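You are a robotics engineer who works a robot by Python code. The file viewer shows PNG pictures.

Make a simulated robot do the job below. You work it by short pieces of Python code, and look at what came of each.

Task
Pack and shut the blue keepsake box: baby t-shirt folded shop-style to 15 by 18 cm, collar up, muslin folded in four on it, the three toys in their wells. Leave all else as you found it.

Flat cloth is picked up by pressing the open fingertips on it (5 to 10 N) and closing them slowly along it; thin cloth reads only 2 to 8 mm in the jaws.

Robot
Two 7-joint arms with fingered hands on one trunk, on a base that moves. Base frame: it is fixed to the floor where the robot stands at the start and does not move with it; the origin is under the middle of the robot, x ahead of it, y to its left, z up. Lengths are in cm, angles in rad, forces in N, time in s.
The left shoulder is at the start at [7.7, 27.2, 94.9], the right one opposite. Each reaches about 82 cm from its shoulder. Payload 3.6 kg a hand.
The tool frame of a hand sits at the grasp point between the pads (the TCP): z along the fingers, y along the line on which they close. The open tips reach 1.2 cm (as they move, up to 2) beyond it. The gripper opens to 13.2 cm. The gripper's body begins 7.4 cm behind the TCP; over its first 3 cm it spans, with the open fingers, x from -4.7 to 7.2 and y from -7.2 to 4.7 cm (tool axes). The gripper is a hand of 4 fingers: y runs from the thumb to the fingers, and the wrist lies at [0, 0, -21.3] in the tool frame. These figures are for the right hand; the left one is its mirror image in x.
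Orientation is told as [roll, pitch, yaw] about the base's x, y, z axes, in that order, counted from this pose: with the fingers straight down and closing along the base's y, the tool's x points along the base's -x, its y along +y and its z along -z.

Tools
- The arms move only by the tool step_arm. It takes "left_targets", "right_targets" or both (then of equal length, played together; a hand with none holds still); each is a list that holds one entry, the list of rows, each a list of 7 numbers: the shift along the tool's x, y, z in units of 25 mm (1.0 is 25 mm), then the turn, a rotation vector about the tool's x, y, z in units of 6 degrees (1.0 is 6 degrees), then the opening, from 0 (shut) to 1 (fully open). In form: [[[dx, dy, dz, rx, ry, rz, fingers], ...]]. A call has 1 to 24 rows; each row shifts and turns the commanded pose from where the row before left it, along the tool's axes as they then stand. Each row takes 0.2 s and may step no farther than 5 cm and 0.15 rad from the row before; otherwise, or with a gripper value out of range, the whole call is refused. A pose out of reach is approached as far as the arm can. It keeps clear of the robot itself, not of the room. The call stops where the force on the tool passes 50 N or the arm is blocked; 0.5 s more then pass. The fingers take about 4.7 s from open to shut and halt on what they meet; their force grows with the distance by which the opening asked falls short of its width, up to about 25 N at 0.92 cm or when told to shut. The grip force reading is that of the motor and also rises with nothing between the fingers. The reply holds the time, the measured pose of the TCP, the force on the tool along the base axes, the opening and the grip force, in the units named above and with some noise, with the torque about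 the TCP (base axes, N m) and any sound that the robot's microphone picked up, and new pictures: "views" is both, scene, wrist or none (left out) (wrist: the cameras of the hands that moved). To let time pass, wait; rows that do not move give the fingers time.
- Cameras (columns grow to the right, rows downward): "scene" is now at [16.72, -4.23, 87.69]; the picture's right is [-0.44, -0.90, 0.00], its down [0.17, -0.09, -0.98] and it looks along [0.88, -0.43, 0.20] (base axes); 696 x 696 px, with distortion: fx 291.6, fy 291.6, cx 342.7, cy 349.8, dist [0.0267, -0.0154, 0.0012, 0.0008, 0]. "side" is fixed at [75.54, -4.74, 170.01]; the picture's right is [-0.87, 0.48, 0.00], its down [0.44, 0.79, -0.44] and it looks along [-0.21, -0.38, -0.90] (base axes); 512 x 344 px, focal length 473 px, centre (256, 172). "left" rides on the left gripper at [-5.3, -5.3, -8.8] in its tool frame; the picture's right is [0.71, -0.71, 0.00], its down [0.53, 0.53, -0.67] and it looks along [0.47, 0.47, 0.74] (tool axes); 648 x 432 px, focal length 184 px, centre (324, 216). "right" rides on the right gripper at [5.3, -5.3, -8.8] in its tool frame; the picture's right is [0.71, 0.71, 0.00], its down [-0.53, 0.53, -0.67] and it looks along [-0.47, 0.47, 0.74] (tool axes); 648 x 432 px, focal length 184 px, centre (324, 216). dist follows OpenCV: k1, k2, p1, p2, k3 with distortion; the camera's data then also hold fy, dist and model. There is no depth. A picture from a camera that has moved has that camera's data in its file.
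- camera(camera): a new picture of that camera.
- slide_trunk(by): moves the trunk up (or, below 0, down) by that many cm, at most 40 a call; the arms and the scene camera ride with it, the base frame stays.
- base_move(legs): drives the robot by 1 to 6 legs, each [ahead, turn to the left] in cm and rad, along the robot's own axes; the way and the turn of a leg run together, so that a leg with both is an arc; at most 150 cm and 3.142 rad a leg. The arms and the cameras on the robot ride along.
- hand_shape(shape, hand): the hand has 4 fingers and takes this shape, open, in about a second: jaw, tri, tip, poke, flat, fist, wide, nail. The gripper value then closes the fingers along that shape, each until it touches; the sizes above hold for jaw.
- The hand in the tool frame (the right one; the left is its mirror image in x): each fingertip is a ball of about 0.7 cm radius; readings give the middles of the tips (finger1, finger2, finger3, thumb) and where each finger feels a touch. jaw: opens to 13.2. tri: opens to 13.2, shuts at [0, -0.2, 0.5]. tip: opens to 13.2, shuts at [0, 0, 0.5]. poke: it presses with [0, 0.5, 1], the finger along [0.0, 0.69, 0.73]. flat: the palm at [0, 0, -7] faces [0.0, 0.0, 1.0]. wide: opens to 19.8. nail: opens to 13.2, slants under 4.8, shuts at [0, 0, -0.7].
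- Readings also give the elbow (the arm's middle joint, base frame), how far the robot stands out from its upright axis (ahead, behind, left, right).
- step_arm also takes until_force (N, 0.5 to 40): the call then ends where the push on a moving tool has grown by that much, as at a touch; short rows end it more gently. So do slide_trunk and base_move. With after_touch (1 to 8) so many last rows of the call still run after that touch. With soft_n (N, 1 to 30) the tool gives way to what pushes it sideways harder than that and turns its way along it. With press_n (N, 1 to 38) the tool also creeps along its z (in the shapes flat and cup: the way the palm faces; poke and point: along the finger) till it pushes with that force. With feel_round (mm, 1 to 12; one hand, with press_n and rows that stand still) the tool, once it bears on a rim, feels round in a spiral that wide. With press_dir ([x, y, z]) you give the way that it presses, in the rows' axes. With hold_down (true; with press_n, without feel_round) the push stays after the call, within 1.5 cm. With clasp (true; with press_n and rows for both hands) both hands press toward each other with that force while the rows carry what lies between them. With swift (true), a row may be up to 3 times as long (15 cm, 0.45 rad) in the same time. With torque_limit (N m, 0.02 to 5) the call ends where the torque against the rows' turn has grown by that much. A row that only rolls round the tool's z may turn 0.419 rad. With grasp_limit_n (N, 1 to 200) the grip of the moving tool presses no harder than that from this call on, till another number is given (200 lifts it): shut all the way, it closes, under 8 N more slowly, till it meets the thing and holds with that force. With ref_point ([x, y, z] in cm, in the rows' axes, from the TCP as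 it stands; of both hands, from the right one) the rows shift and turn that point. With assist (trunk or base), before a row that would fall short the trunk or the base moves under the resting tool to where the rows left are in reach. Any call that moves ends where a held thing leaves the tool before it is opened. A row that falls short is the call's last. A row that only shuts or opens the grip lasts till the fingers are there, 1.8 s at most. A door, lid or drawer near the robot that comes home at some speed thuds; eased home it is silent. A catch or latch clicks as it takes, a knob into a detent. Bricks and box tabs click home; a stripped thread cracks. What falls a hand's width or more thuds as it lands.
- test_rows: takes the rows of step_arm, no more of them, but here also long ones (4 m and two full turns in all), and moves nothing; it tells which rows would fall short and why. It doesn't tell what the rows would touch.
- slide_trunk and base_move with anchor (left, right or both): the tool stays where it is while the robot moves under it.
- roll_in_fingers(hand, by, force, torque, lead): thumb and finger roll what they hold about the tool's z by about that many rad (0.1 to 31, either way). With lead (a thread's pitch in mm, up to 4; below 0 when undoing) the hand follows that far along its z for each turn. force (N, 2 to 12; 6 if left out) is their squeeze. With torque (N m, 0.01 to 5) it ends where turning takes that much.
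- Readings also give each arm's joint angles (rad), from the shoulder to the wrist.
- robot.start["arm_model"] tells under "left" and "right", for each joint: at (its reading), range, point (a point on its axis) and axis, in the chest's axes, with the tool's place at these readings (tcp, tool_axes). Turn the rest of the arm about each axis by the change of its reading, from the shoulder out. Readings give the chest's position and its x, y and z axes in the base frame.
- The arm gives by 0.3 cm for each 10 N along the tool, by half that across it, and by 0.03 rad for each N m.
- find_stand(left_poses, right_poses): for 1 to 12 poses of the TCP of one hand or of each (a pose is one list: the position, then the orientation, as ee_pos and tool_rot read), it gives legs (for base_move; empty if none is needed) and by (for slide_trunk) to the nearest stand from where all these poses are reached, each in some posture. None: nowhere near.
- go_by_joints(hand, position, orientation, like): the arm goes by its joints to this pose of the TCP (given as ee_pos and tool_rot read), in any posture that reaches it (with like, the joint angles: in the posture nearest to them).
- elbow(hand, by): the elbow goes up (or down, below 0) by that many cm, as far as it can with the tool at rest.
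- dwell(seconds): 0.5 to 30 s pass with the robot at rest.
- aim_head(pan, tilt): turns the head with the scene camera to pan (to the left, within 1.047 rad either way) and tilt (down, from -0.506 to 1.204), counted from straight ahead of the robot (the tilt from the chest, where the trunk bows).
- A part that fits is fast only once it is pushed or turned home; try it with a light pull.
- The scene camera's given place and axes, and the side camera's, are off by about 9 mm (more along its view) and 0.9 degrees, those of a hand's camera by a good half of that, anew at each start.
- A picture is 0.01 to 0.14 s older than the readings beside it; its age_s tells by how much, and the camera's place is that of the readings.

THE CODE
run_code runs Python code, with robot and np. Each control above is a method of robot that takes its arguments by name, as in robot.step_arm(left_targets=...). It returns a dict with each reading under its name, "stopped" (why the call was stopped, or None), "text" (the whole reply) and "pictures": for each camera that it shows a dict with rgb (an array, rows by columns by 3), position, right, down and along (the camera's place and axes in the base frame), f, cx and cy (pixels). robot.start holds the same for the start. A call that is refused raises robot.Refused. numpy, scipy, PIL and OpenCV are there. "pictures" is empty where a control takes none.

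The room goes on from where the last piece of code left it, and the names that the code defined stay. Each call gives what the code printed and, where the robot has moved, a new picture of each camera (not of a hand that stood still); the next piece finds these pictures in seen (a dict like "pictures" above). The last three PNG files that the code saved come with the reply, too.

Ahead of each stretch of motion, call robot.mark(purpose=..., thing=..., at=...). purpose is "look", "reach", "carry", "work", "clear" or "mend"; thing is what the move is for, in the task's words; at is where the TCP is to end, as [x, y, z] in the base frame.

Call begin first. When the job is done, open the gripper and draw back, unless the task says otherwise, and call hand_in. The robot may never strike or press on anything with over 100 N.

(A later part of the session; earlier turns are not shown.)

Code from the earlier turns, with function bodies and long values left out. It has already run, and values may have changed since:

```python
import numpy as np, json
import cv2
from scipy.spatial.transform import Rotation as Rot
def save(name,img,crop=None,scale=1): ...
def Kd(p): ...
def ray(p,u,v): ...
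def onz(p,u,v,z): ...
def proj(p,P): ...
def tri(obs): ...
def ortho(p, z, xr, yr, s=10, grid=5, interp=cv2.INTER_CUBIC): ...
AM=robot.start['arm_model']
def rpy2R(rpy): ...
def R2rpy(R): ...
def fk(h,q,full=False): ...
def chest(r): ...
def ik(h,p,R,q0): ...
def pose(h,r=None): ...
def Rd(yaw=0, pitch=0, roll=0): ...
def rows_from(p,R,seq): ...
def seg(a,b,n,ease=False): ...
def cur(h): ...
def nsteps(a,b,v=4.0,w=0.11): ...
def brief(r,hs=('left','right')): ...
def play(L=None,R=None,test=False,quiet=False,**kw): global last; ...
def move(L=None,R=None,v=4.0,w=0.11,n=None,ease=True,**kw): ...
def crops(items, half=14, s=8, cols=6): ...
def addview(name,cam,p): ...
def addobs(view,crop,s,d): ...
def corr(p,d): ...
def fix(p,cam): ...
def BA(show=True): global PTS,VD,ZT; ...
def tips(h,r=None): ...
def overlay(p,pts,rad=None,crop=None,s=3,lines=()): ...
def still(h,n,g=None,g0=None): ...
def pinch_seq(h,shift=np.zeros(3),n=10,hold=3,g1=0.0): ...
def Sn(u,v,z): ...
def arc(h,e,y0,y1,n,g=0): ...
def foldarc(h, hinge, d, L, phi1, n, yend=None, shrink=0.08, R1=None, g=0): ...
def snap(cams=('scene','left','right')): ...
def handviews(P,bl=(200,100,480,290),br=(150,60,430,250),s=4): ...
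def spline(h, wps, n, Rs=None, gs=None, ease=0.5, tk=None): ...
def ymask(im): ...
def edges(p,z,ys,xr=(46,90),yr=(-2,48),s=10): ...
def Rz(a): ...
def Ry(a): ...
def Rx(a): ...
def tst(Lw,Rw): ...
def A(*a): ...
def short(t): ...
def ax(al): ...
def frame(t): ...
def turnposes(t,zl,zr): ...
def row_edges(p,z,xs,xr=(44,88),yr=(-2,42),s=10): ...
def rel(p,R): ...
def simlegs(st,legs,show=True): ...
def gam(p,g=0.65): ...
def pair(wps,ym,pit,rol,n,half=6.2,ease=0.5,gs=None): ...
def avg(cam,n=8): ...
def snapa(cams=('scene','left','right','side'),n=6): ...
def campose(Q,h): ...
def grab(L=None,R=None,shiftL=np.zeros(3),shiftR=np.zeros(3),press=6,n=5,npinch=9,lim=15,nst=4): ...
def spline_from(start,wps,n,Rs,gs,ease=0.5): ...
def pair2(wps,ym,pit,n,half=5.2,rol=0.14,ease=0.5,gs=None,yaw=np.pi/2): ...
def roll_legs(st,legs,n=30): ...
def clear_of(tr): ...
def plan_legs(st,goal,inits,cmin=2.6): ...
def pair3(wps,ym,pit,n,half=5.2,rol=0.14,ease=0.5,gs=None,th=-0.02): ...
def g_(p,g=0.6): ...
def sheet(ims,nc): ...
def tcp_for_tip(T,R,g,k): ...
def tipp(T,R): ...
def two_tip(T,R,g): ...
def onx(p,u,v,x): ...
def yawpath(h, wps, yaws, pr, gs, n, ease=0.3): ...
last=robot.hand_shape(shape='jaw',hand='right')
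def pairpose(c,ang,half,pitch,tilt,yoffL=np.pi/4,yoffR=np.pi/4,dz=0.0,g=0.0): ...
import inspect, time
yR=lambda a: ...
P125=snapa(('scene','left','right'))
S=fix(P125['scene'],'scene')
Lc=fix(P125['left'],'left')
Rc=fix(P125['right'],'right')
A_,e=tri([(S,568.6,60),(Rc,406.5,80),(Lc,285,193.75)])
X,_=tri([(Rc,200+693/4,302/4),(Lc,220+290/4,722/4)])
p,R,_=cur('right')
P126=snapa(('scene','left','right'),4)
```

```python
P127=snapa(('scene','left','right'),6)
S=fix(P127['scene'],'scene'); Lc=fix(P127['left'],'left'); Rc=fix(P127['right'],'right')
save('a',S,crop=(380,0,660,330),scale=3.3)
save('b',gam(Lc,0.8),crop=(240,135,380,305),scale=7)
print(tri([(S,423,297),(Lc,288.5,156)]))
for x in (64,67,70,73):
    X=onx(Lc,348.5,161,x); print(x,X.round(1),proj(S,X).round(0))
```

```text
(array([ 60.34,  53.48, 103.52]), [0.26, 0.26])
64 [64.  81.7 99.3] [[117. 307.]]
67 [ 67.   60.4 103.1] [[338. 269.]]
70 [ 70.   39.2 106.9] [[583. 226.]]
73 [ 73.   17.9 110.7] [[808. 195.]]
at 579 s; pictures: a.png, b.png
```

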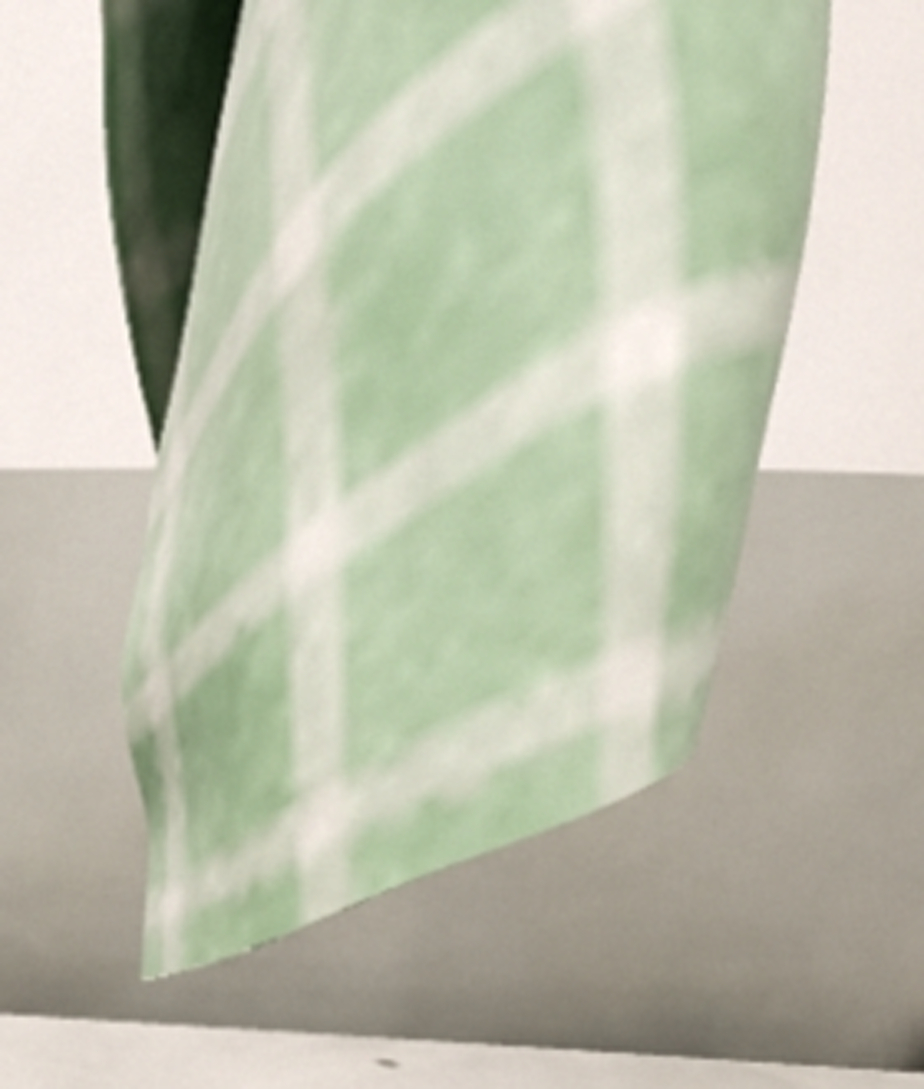

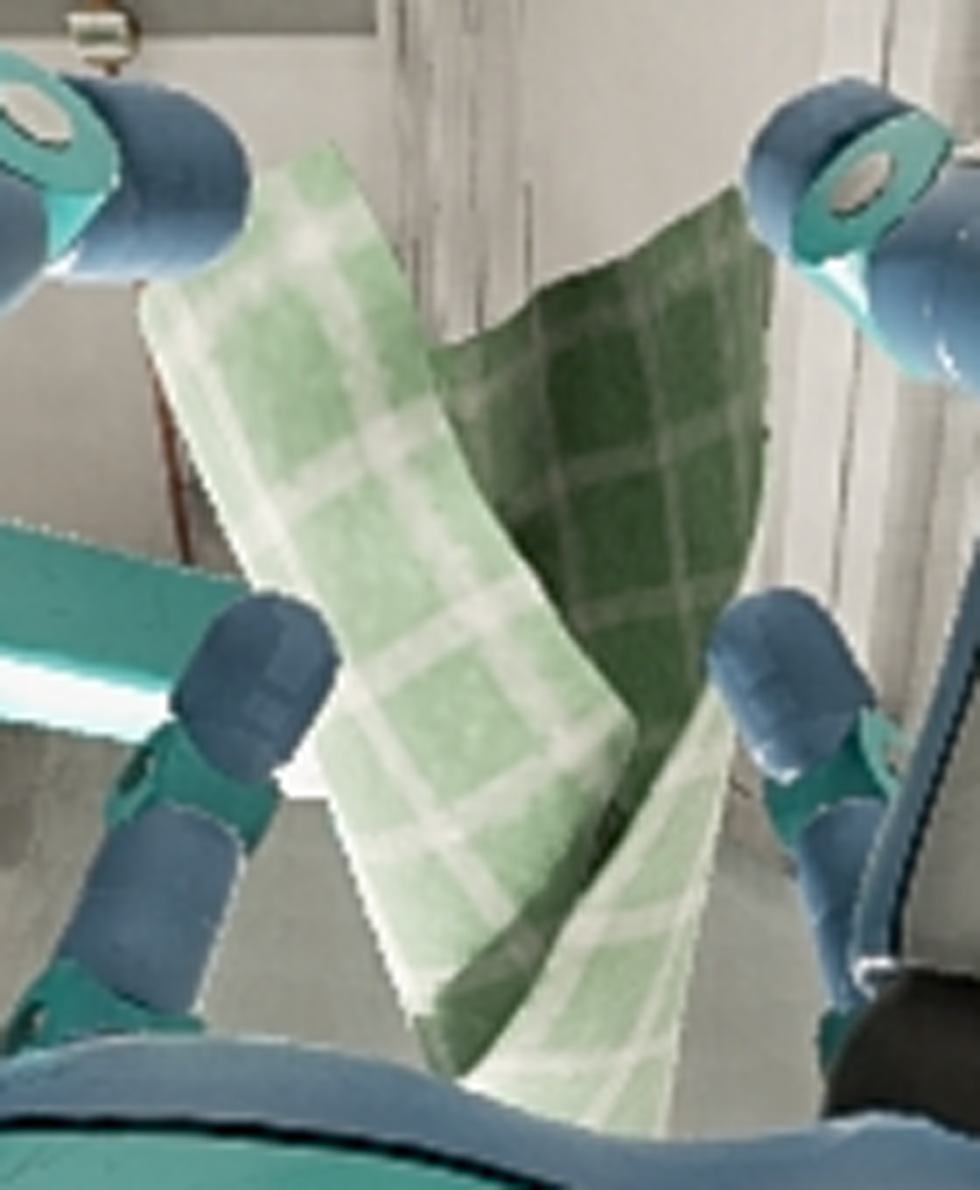

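```python
L5=dict(fix(P125['left'],'left')); L5['position']=np.array(L5['position'])+np.array([1.41,-0.09,15.93])
S5=dict(fix(P125['scene'],'scene')); S5['position']=np.array(S5['position'])+np.array([1.41,-0.09,15.93])
save('a',gam(L5,0.8),crop=(250,0,380,130),scale=8)
save('b',gam(Lc,0.6),crop=(295,145,365,215),scale=14)
for uv in [(355.7,2.5),(356,0),(356,-4)]:
    print(uv,tri([(L5,*uv),(Lc,346.5,161)]))
print(proj(L5,[60.34,53.48,103.52]))
```

```text
(355.7, 2.5) (array([ 68.34,  49.81, 104.98]), [0.13, 0.13])
(356, 0) (array([ 68.31,  50.13, 104.92]), [0.15, 0.15])
(356, -4) (array([ 68.23,  50.63, 104.83]), [0.13, 0.13])
[[289.15 -41.19]]
at 579 s; pictures: a.png, b.png
```

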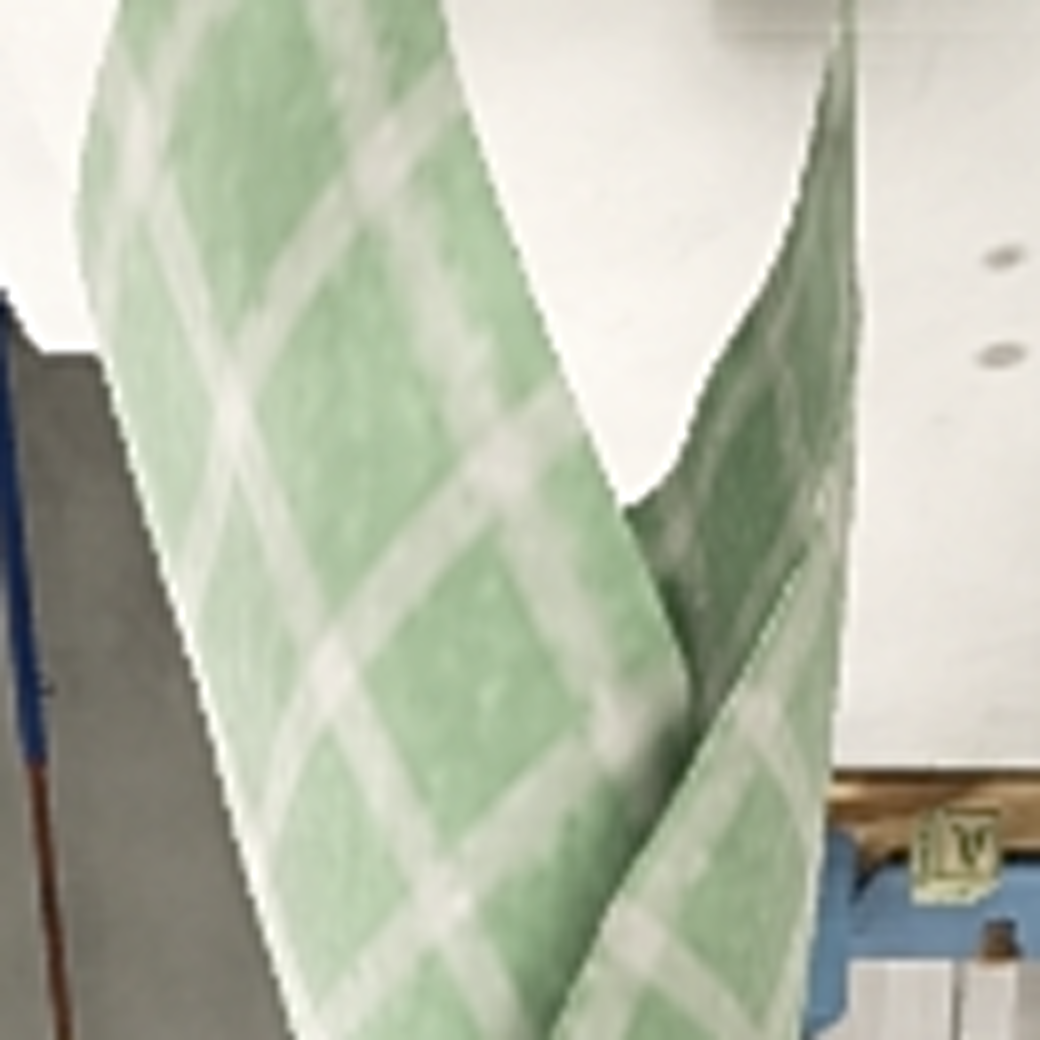

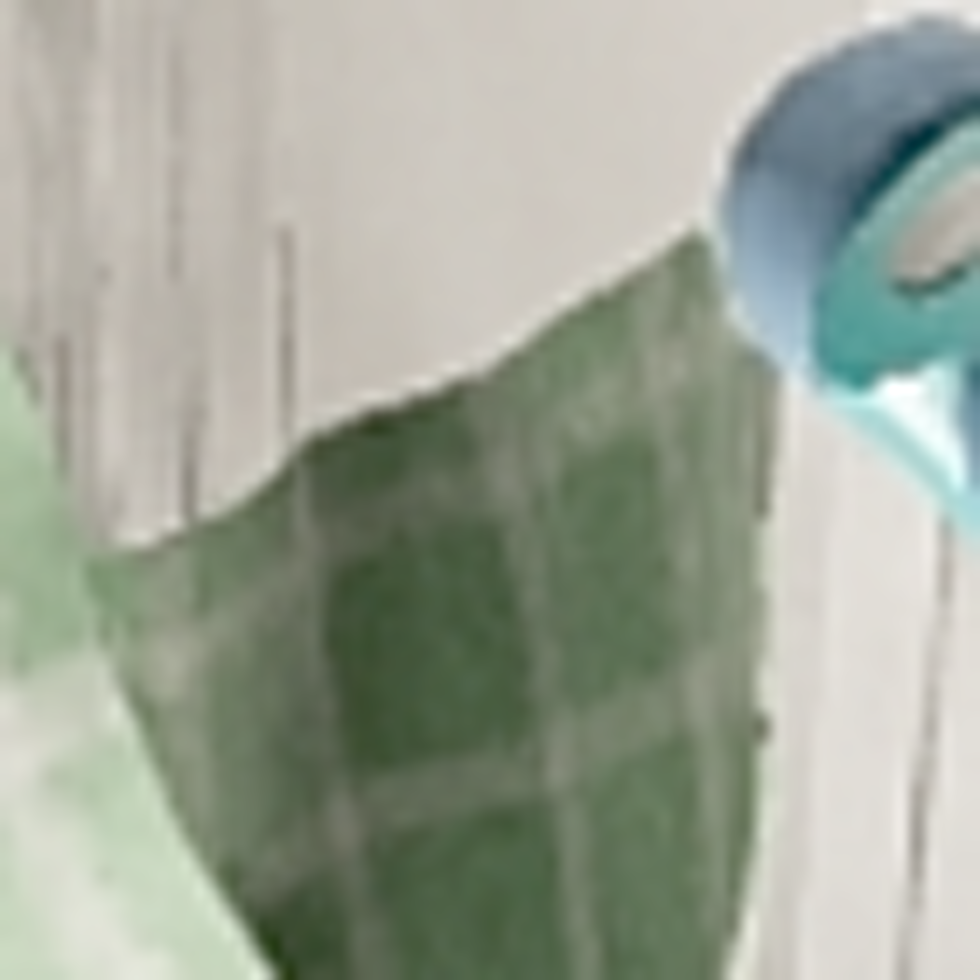

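```python
Rz=lambda a: Rot.from_euler('z',a).as_matrix()
pR0,RR0,_=cur('right')
pR1=np.array([62.5,49.5,147.0]); ang=0.45; RR1=Rz(ang)@RR0
Cc=np.array([60.34,53.48,103.52]); Dc=np.array([68.2,50.7,104.7])
tf=lambda X: pR1+Rz(ang)@(X-pR0)
C1,D1=tf(Cc),tf(Dc); M=(C1+D1)/2; print(C1,D1,M)
ch=D1-C1; phi=np.arctan2(ch[1],ch[0]); print(phi)
el=0.95
RLg=Rz(phi)@Rd(np.pi/2,0,-(np.pi/2+el)); zax=RLg[:,2]; print(zax)
preL=M-zax*4.5
sL=spline('left',[[63.5,64,106.5],preL],14,Rs=[Rz(phi/2)@Rd(5*np.pi/8,0,-1.9),RLg],gs=[0.75,0.95],tk=[1,2],ease=0.3)
sR=seg(cur('right'),(pR1,RR1,0.0),9,True); sR+= [sR[-1]]*5
print(short(tst(sL,sR)))
print(preL, preL-21.3*zax)
rows=np.array(rows_from(*pose('left'),sL)); print(np.linalg.norm(rows[:,3:6],axis=1).max()*np.pi/30)
print(AM['left']['range'])
ch_=np.array(last['chest position']); print([l for l in last['text'].split('\n') if l.startswith('chest')])
```

```text
[ 57.53  51.6  110.48] [ 65.82  52.51 111.66] [ 61.68  52.06 111.07]
0.11004204964945394
[ 0.06 -0.58  0.81]
every row is in reach
[ 61.39  54.66 107.41] [60.03 66.97 90.08]
0.12520237010977248
[[-1.15192, 2.96706], [-0.40143, 2.56563], [-2.56563, 2.56563], [0.03491, 2.51327], [-2.86234, 2.86234], [-2.00713, 2.00713], [-3.00197, 3.00197]]
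['chest position: [22.49, 56.88, 121.81]', 'chest axes: [[0.9993, -0.035, -0.0118], [0.035, 0.9994, 0.0001], [0.0118, -0.0005, 0.9999]]']
at 579 s; pictures: scene, side
```

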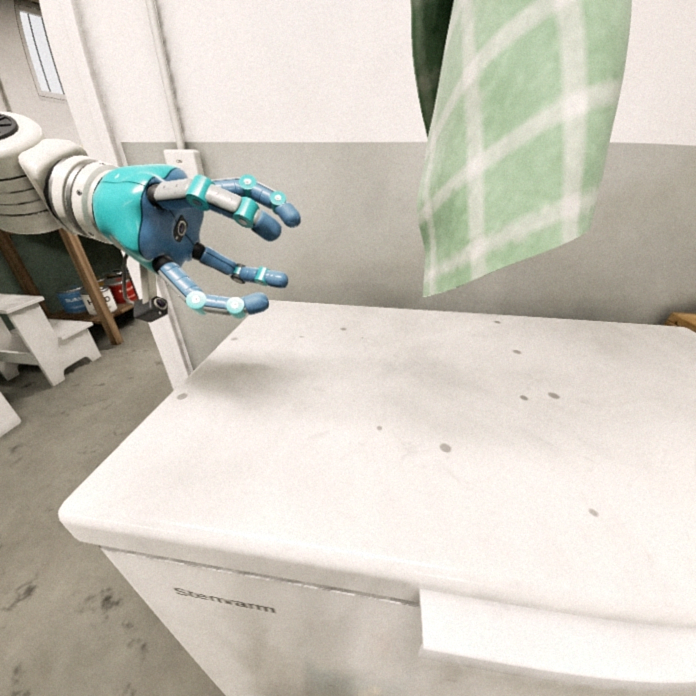

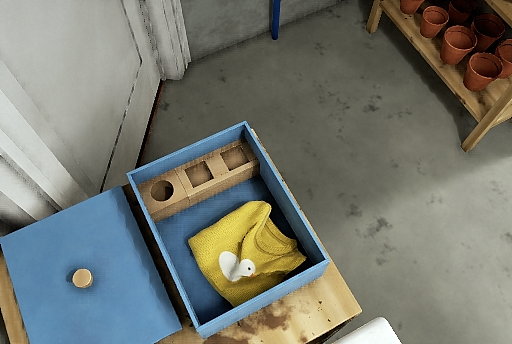

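```python
robot.mark(purpose='reach',thing='muslin',at=(preL+[0,0,10]).tolist())
last=robot.slide_trunk(by=10); brief(last)
dz=np.array([0,0,pose('right')[0][2]-140.04])
sL=spline('left',[np.array([63.5,64,106.5])+dz,preL+dz],14,Rs=[Rz(phi/2)@Rd(5*np.pi/8,0,-1.9),RLg],gs=[0.75,0.95],tk=[1,2],ease=0.3)
sR=seg(cur('right'),(pR1+dz,RR1,0.0),10,True); sR+= [sR[-1]]*4
t=short(tst(sL,sR)); print(t)
if t.startswith('every'):
    play(L=sL,R=sR)
    print(last['left_elbow'])
    time.sleep(1.5)
    P128=snapa(('scene','left','right'),4)
    save('a',P128['scene'],crop=(250,0,660,400),scale=2.5)
    save('b',P128['left'],scale=2)
```

```text
t 581.1 stopped None base [22.29, 57.02, -0.034] chest [22.35, 56.91, 131.87]
  left [63.98, 65.96, 114.88] [1.194, 0.745, 2.883] F [-0.3, 0.8, -3.5] w 6.5 gf 0.1 q [0.764, 1.086, -0.929, 1.93, -0.721, 0.634, 1.082]
  right [64.06, 49.46, 149.93] [0.532, -0.473, 0.654] F [-0.9, 0.3, -1.3] w 1.38 gf 18.1 q [1.885, 0.866, -0.876, 1.346, -0.899, 1.567, 1.95]
  > stops so far: 1
every row is in reach
t 584.4 stopped None base [22.29, 57.02, -0.034] chest [22.31, 56.9, 131.89]
  left [61.32, 54.67, 117.49] [3.14, 0.614, -1.464] F [-0.2, 1.0, -3.9] w 12.56 gf 0.0 q [0.237, -0.065, -0.41, 1.37, -0.487, 1.203, -0.518]
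  right [62.41, 49.5, 156.95] [0.536, -0.475, 1.101] F [-1.0, -0.2, -1.4] w 1.38 gf 17.6 q [2.108, 0.611, -0.892, 0.7, -0.747, 2.009, 1.459]
  > left joints allow a turn about the tool's z of: [0.524, -4.538]
  > right joints allow a turn about the tool's z of: [1.745, -4.363]
  > stops so far: 1
[34.79, 81.1, 102.39]
at 585 s; pictures: scene, right, left, side, a.png, b.png
```

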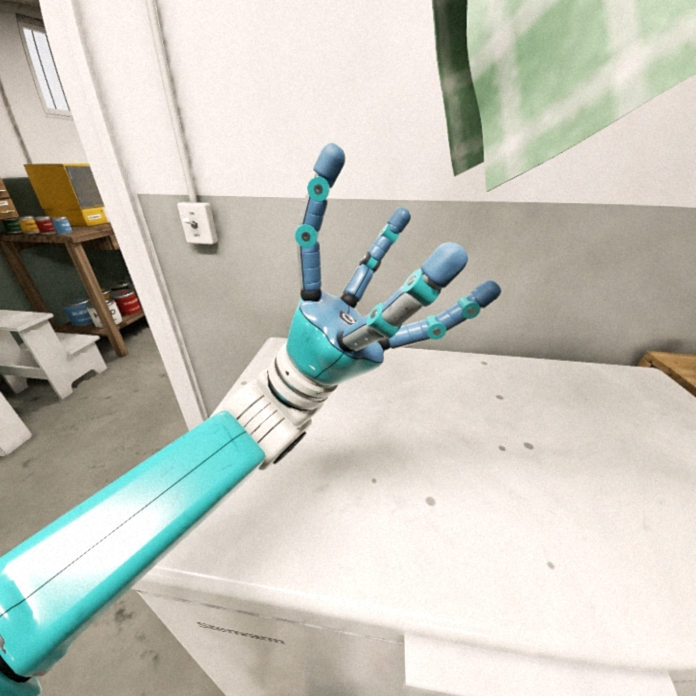

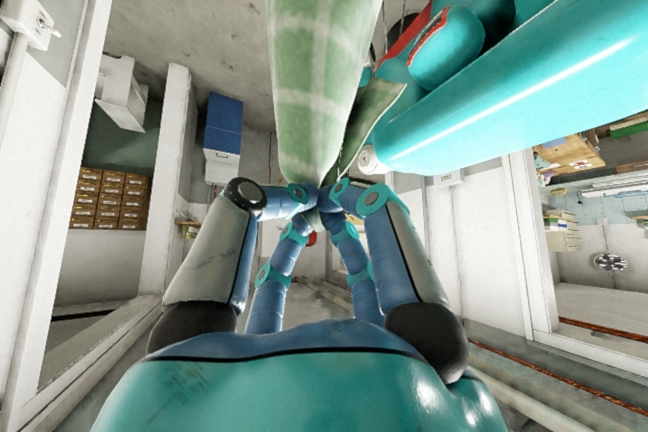

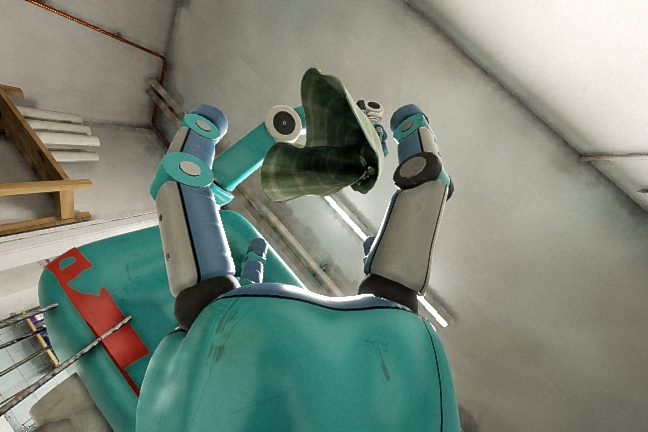

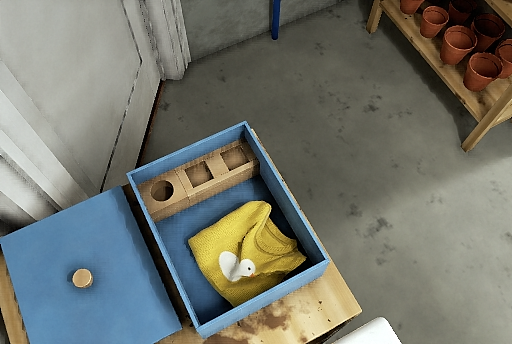

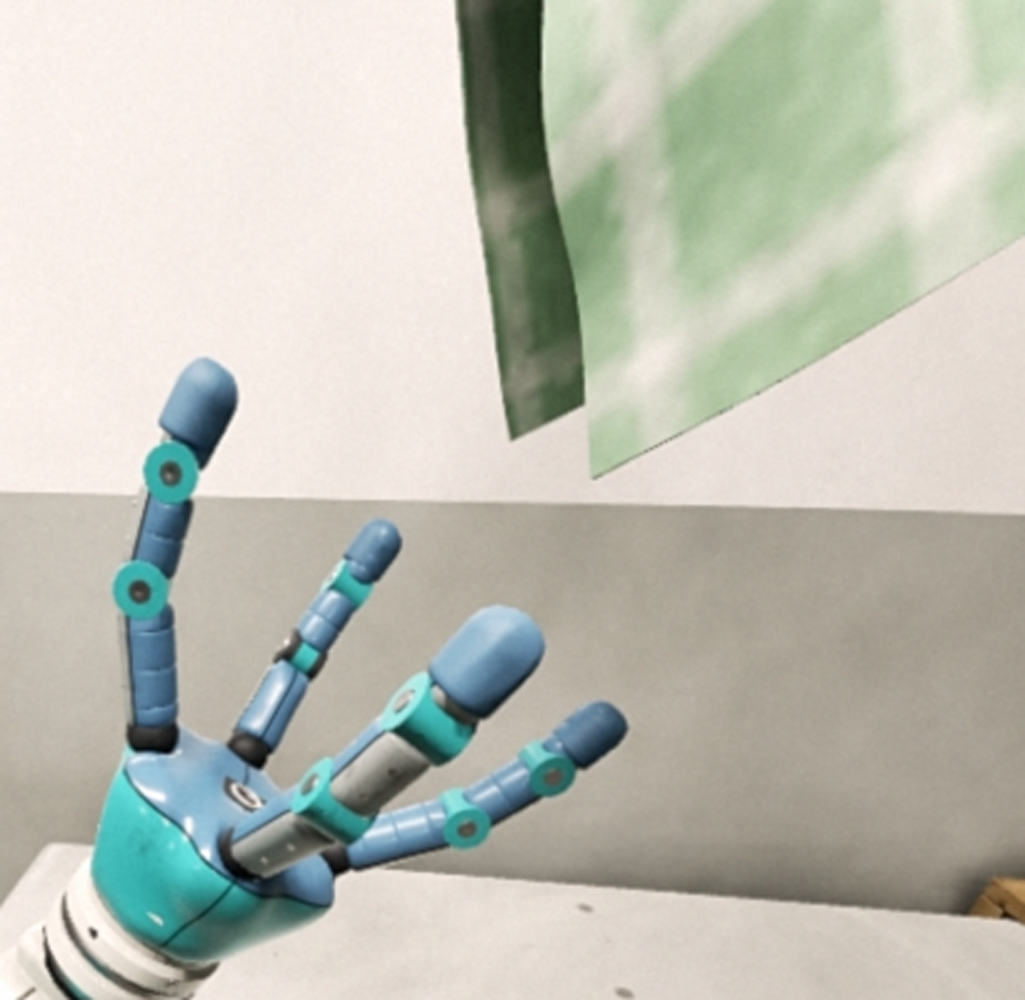

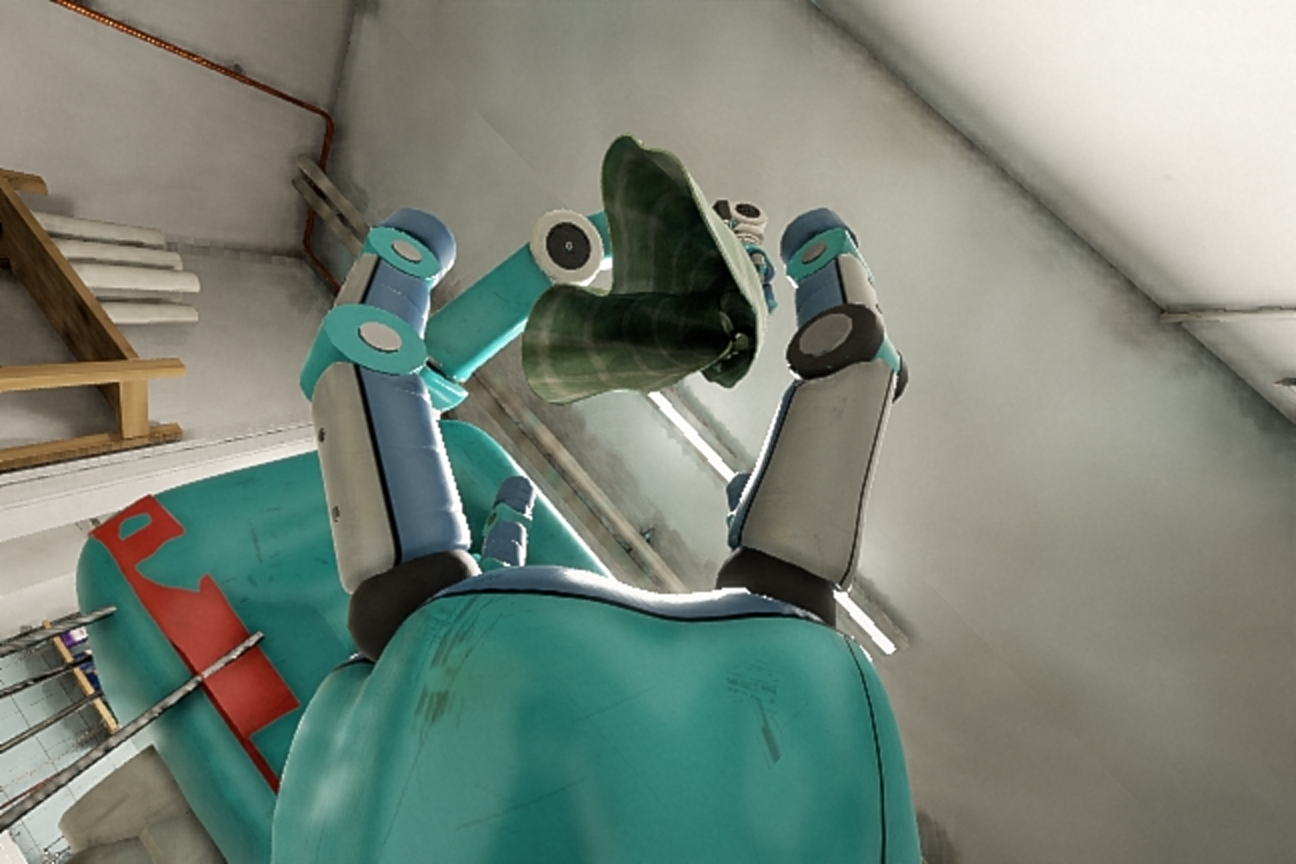

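```python
P129=snapa(('scene','left'),6)
S=fix(P129['scene'],'scene'); Lc=fix(P129['left'],'left')
im=g_(Lc,0.55).copy()
def epi(Sp,uv,Lp,xs):
    return np.array([proj(Lp,onx(Sp,*uv,x))[0] for x in xs])
k=7; x0,y0=250,55
big=cv2.resize(im[y0:215,x0:400],None,fx=k,fy=k,interpolation=cv2.INTER_CUBIC)
for uv,col,xs in (((487.5,191.5),(255,0,0),range(54,63)),((454.5,176.3),(0,0,255),range(62,71))):
    for x,q in zip(xs,epi(S,uv,Lc,xs)):
        c=(int((q[0]-x0+.5)*k),int((q[1]-y0+.5)*k)); cv2.circle(big,c,2,col,-1); cv2.putText(big,str(x),(c[0]+4,c[1]+14),0,0.45,col,1)
save('b',big)
save('a',S,crop=(400,0,696,230),scale=3.5)
print(tips('left').round(2)); print(proj(S,tips('left')).round(1)); print(proj(Lc,tips('left')).round(1))
```

```text
[[ 61.93  48.69 113.9 ]
 [ 54.37  53.66 117.87]
 [ 60.83  59.89 121.99]
 [ 68.18  55.06 118.01]]
[[487.3 285.6]
 [448.4 252.7]
 [333.8 151.4]
 [401.2 212.1]]
[[214.6 123.5]
 [258.3 244.9]
 [370.5 242.6]
 [402.2 126.1]]
at 585 s; pictures: b.png, a.png
```

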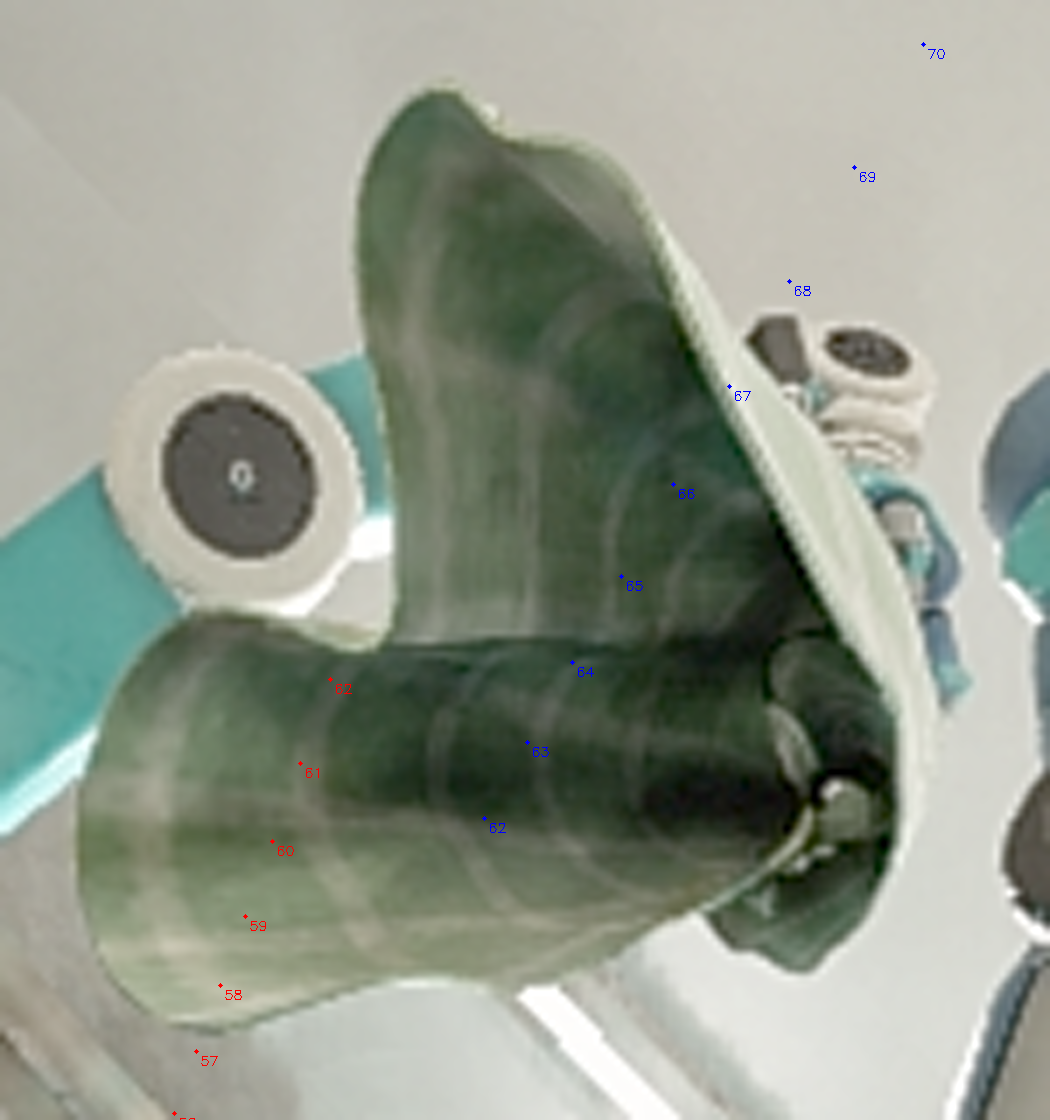

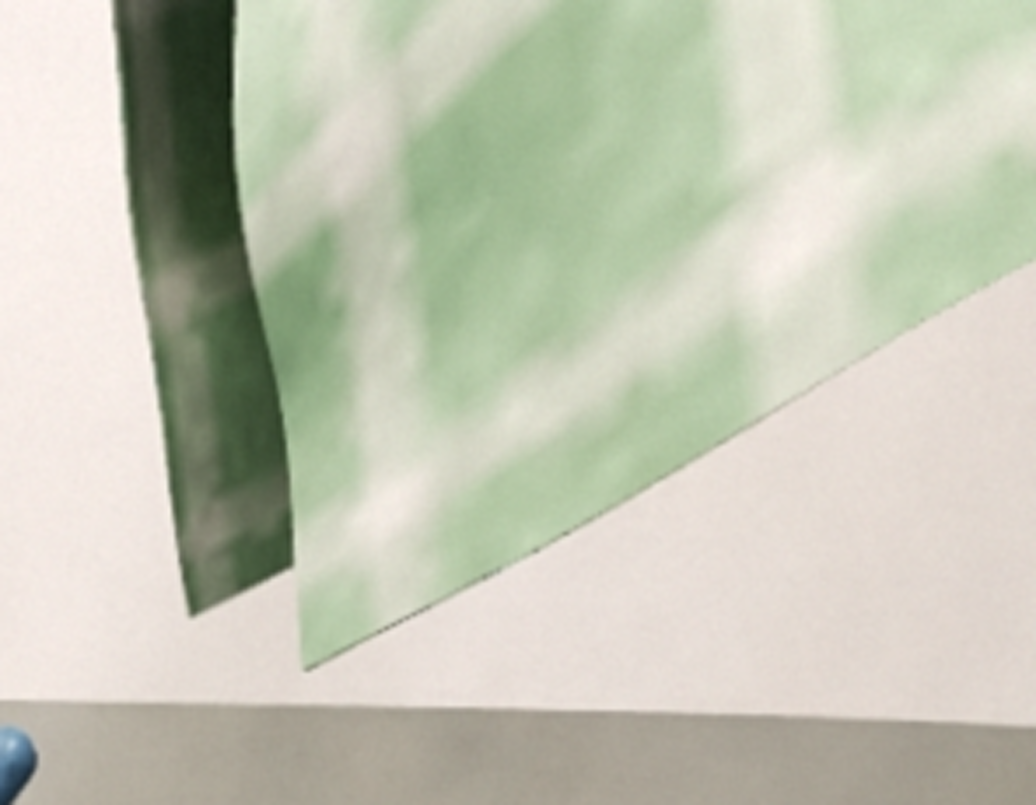

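```python
C2=onx(S,487.5,191.5,57.3); D2=onx(S,454.5,176.3,66.8); print(C2,D2,np.linalg.norm(C2-pose('right')[0]),np.linalg.norm(D2-pose('right')[0]))
print(tri([(S,487.5,191.5),(Lc,250+205/7-.5,55+1025/7-.5)]),tri([(S,454.5,176.3),(Lc,250+712/7-.5,55+400/7-.5)]))
# bottom edge of near wing: follow scene edge, match with outline in left cam
for uv in [(400+540/3.5,548/3.5),(400+770/3.5,410/3.5),(400+1030/3.5,262/3.5)]:
    print([ (x,np.round((proj(Lc,onx(S,*uv,x))[0]-[250,55]+.5)*7).astype(int).tolist(),onx(S,*uv,x).round(1).tolist()) for x in (55,56,57,58)])
print('side edge C')
for uv in [(400+280/3.5,400/3.5),(400+237/3.5,150/3.5)]:
    print([ (x,np.round((proj(Lc,onx(S,*uv,x))[0]-[250,55]+.5)*7).astype(int).tolist(),onx(S,*uv,x).round(1).tolist()) for x in (56,57,58,59,60)])
print('side edge D')
for uv in [(400+145/3.5,300/3.5),(400+115/3.5,10/3.5)]:
    print([ (x,np.round((proj(Lc,onx(S,*uv,x))[0]-[250,55]+.5)*7).astype(int).tolist(),onx(S,*uv,x).round(1).tolist()) for x in (64,65,66,67)])
p,R=pose('left'); print('tool', R.T@(C2-p), R.T@(D2-p))
```

```text
[ 57.3   51.69 120.21] [ 66.8   51.45 120.7 ] 37.15908930527495 36.566387664051916
(array([ 57.4 ,  51.65, 120.2 ]), [0.01, 0.01]) (array([ 66.81,  51.4 , 120.68]), [0.04, 0.04])
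[(55, [116, 1036], [55.0, 50.1, 121.6]), (56, [132, 970], [56.0, 49.7, 121.6]), (57, [149, 900], [57.0, 49.2, 121.7]), (58, [167, 828], [58.0, 48.8, 121.7])]
[(55, [98, 933], [55.0, 48.2, 122.9]), (56, [111, 862], [56.0, 47.7, 123.0]), (57, [125, 789], [57.0, 47.1, 123.1]), (58, [140, 714], [58.0, 46.5, 123.2])]
[(55, [79, 833], [55.0, 46.2, 124.3]), (56, [90, 760], [56.0, 45.4, 124.5]), (57, [102, 685], [57.0, 44.7, 124.7]), (58, [113, 608], [58.0, 44.0, 124.9])]
side edge C
[(56, [331, 1121], [56.0, 53.1, 123.1]), (57, [363, 1068], [57.0, 52.9, 123.2]), (58, [396, 1012], [58.0, 52.6, 123.3]), (59, [431, 955], [59.0, 52.4, 123.4]), (60, [466, 895], [60.0, 52.1, 123.6])]
[(56, [435, 1134], [56.0, 54.1, 125.2]), (57, [472, 1086], [57.0, 53.9, 125.5]), (58, [510, 1037], [58.0, 53.7, 125.7]), (59, [548, 987], [59.0, 53.5, 126.0]), (60, [587, 936], [60.0, 53.4, 126.3])]
side edge D
[(64, [773, 775], [64.0, 53.8, 125.4]), (65, [823, 715], [65.0, 53.6, 125.6]), (66, [873, 654], [66.0, 53.5, 125.8]), (67, [926, 591], [67.0, 53.4, 126.0])]
[(64, [865, 821], [64.0, 54.8, 129.0]), (65, [912, 773], [65.0, 54.7, 129.3]), (66, [959, 724], [66.0, 54.6, 129.6]), (67, [1007, 674], [67.0, 54.6, 129.9])]
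tool [-0.51  4.32  3.68] [-1.25 -5.1   4.82]
at 585 s; pictures: none, as the robot has not moved
```

```python
PC=np.array([56.8,51.0,122.9]); PD=np.array([66.6,50.45,123.3]); Mm=(PC+PD)/2
yv=(PC-PD)/np.linalg.norm(PC-PD)
zv=np.array([0,-np.cos(1.0),np.sin(1.0)]); zv-=yv*(zv@yv); zv/=np.linalg.norm(zv)
RLg2=np.stack([np.cross(yv,zv),yv,zv],1); print(Rot.from_matrix(RLg2@pose('left')[1].T).as_rotvec())
pLg=Mm-0.35*zv+np.array([-0.1,0,0])
sL=seg(cur('left'),(pLg,RLg2,1.0),6,True)
t=short(tst(sL,None)); print(t)
if t.startswith('every'):
    robot.mark(purpose='reach',thing='muslin',at=pLg.tolist())
    play(L=sL)
    P130=snap(('scene','left'))
    save('a',P130['scene'],crop=(300,0,696,300),scale=2.5)
    save('b',gam(P130['left'],0.6),crop=(160,20,480,300),scale=3.5)
    print(tips('left').round(2))
```

```text
[-0.04 -0.04 -0.16]
every row is in reach
t 586.4 stopped None base [22.29, 57.02, -0.034] chest [22.31, 56.9, 131.89]
  left [61.63, 50.83, 122.79] [-3.087, 0.574, -1.601] F [0.2, 1.2, -3.5] w 13.18 gf 0.1 q [0.405, -0.115, -0.438, 1.309, -0.459, 1.21, -0.431]
  > left joints allow a turn about the tool's z of: [0.0, -4.363]
  > stops so far: 1
[[ 61.4   44.44 119.29]
 [ 54.26  51.03 122.84]
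 [ 61.77  56.6  127.22]
 [ 68.79  50.09 123.53]]
at 586 s; pictures: scene, left, side, a.png, b.png
```

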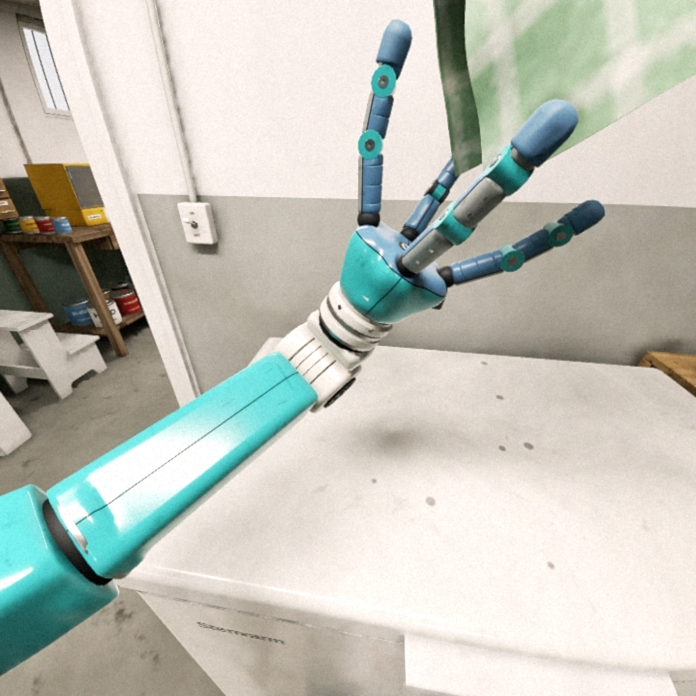

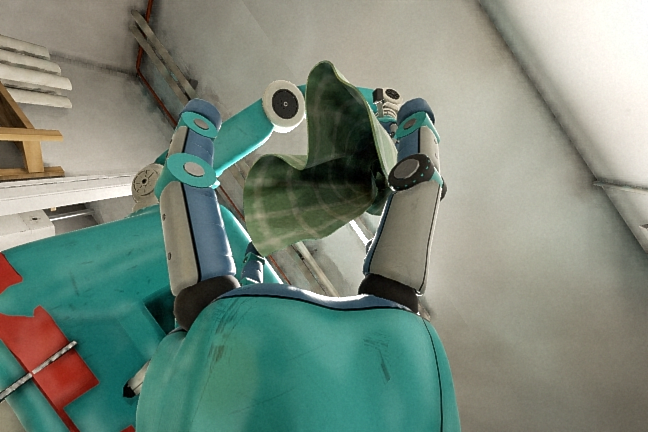

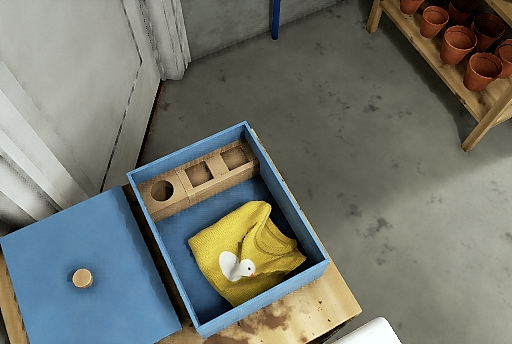

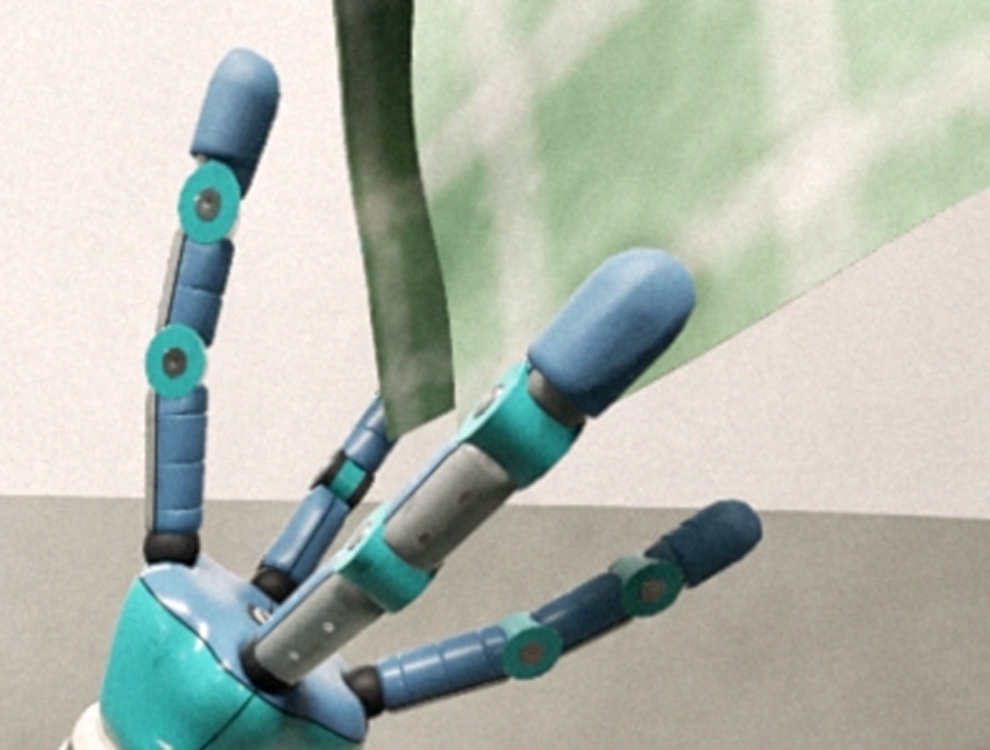

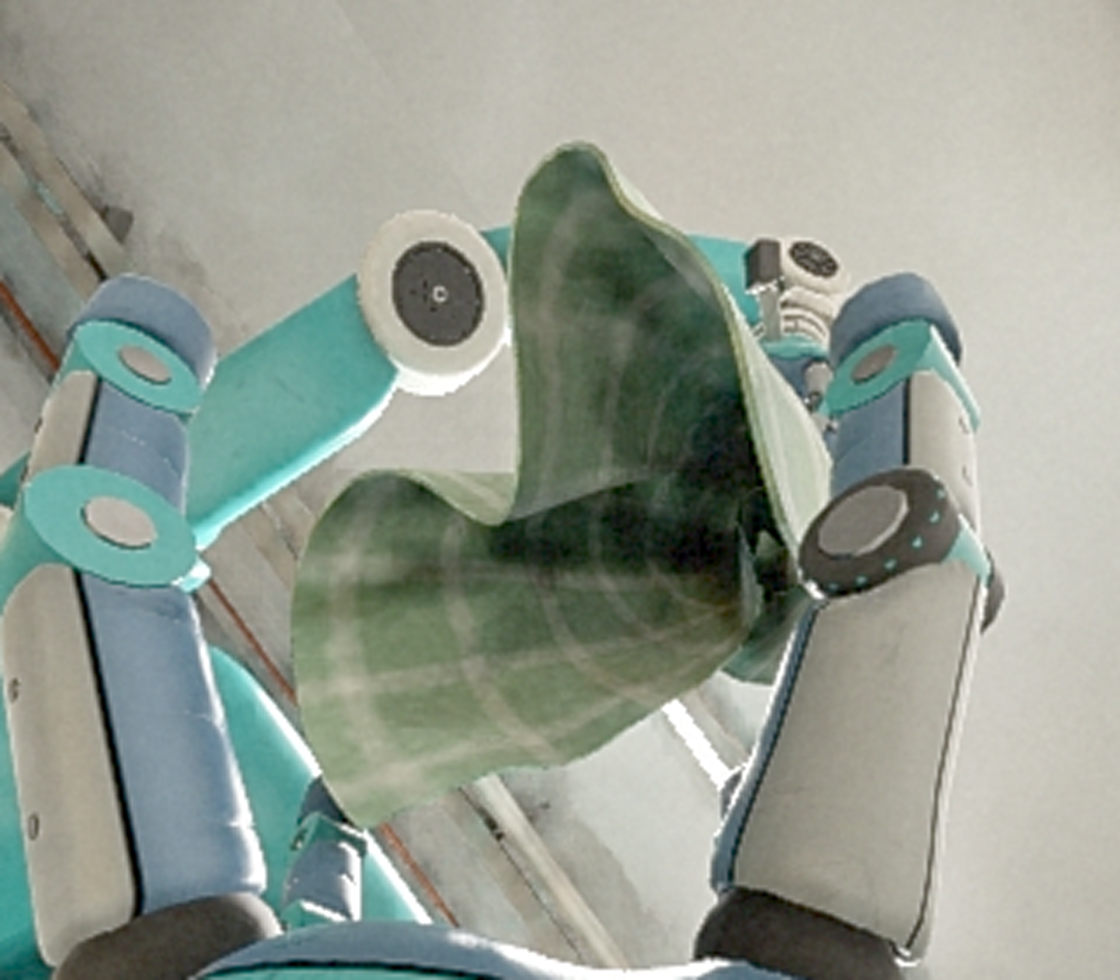

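```python
play(L=still('left',16,0.25),grasp_limit_n=18)
P131=snapa(('scene','left'),4)
save('a',P131['scene'],crop=(330,0,696,260),scale=3)
save('b',gam(P131['left'],0.6),crop=(200,40,450,300),scale=4)
print(tips('left').round(2))
```

```text
t 593.3 stopped None base [22.29, 57.02, -0.034] chest [22.31, 56.9, 131.89]
  left [61.62, 50.84, 122.77] [-3.087, 0.574, -1.601] F [0.1, 1.2, -3.5] w 2.64 gf 2.9 q [0.403, -0.115, -0.438, 1.311, -0.459, 1.21, -0.431]
  > left_mean force: [0.1, 1.11, -3.55]
  > right_mean force: [-1.18, -0.42, -1.15]
  > left joints allow a turn about the tool's z of: [0.0, -4.363]
  > stops so far: 1
[[ 61.6   49.71 122.31]
 [ 60.37  50.82 122.83]
 [ 61.63  51.67 123.55]
 [ 63.19  50.61 123.1 ]]
at 594 s; pictures: scene, left, side, a.png, b.png
```

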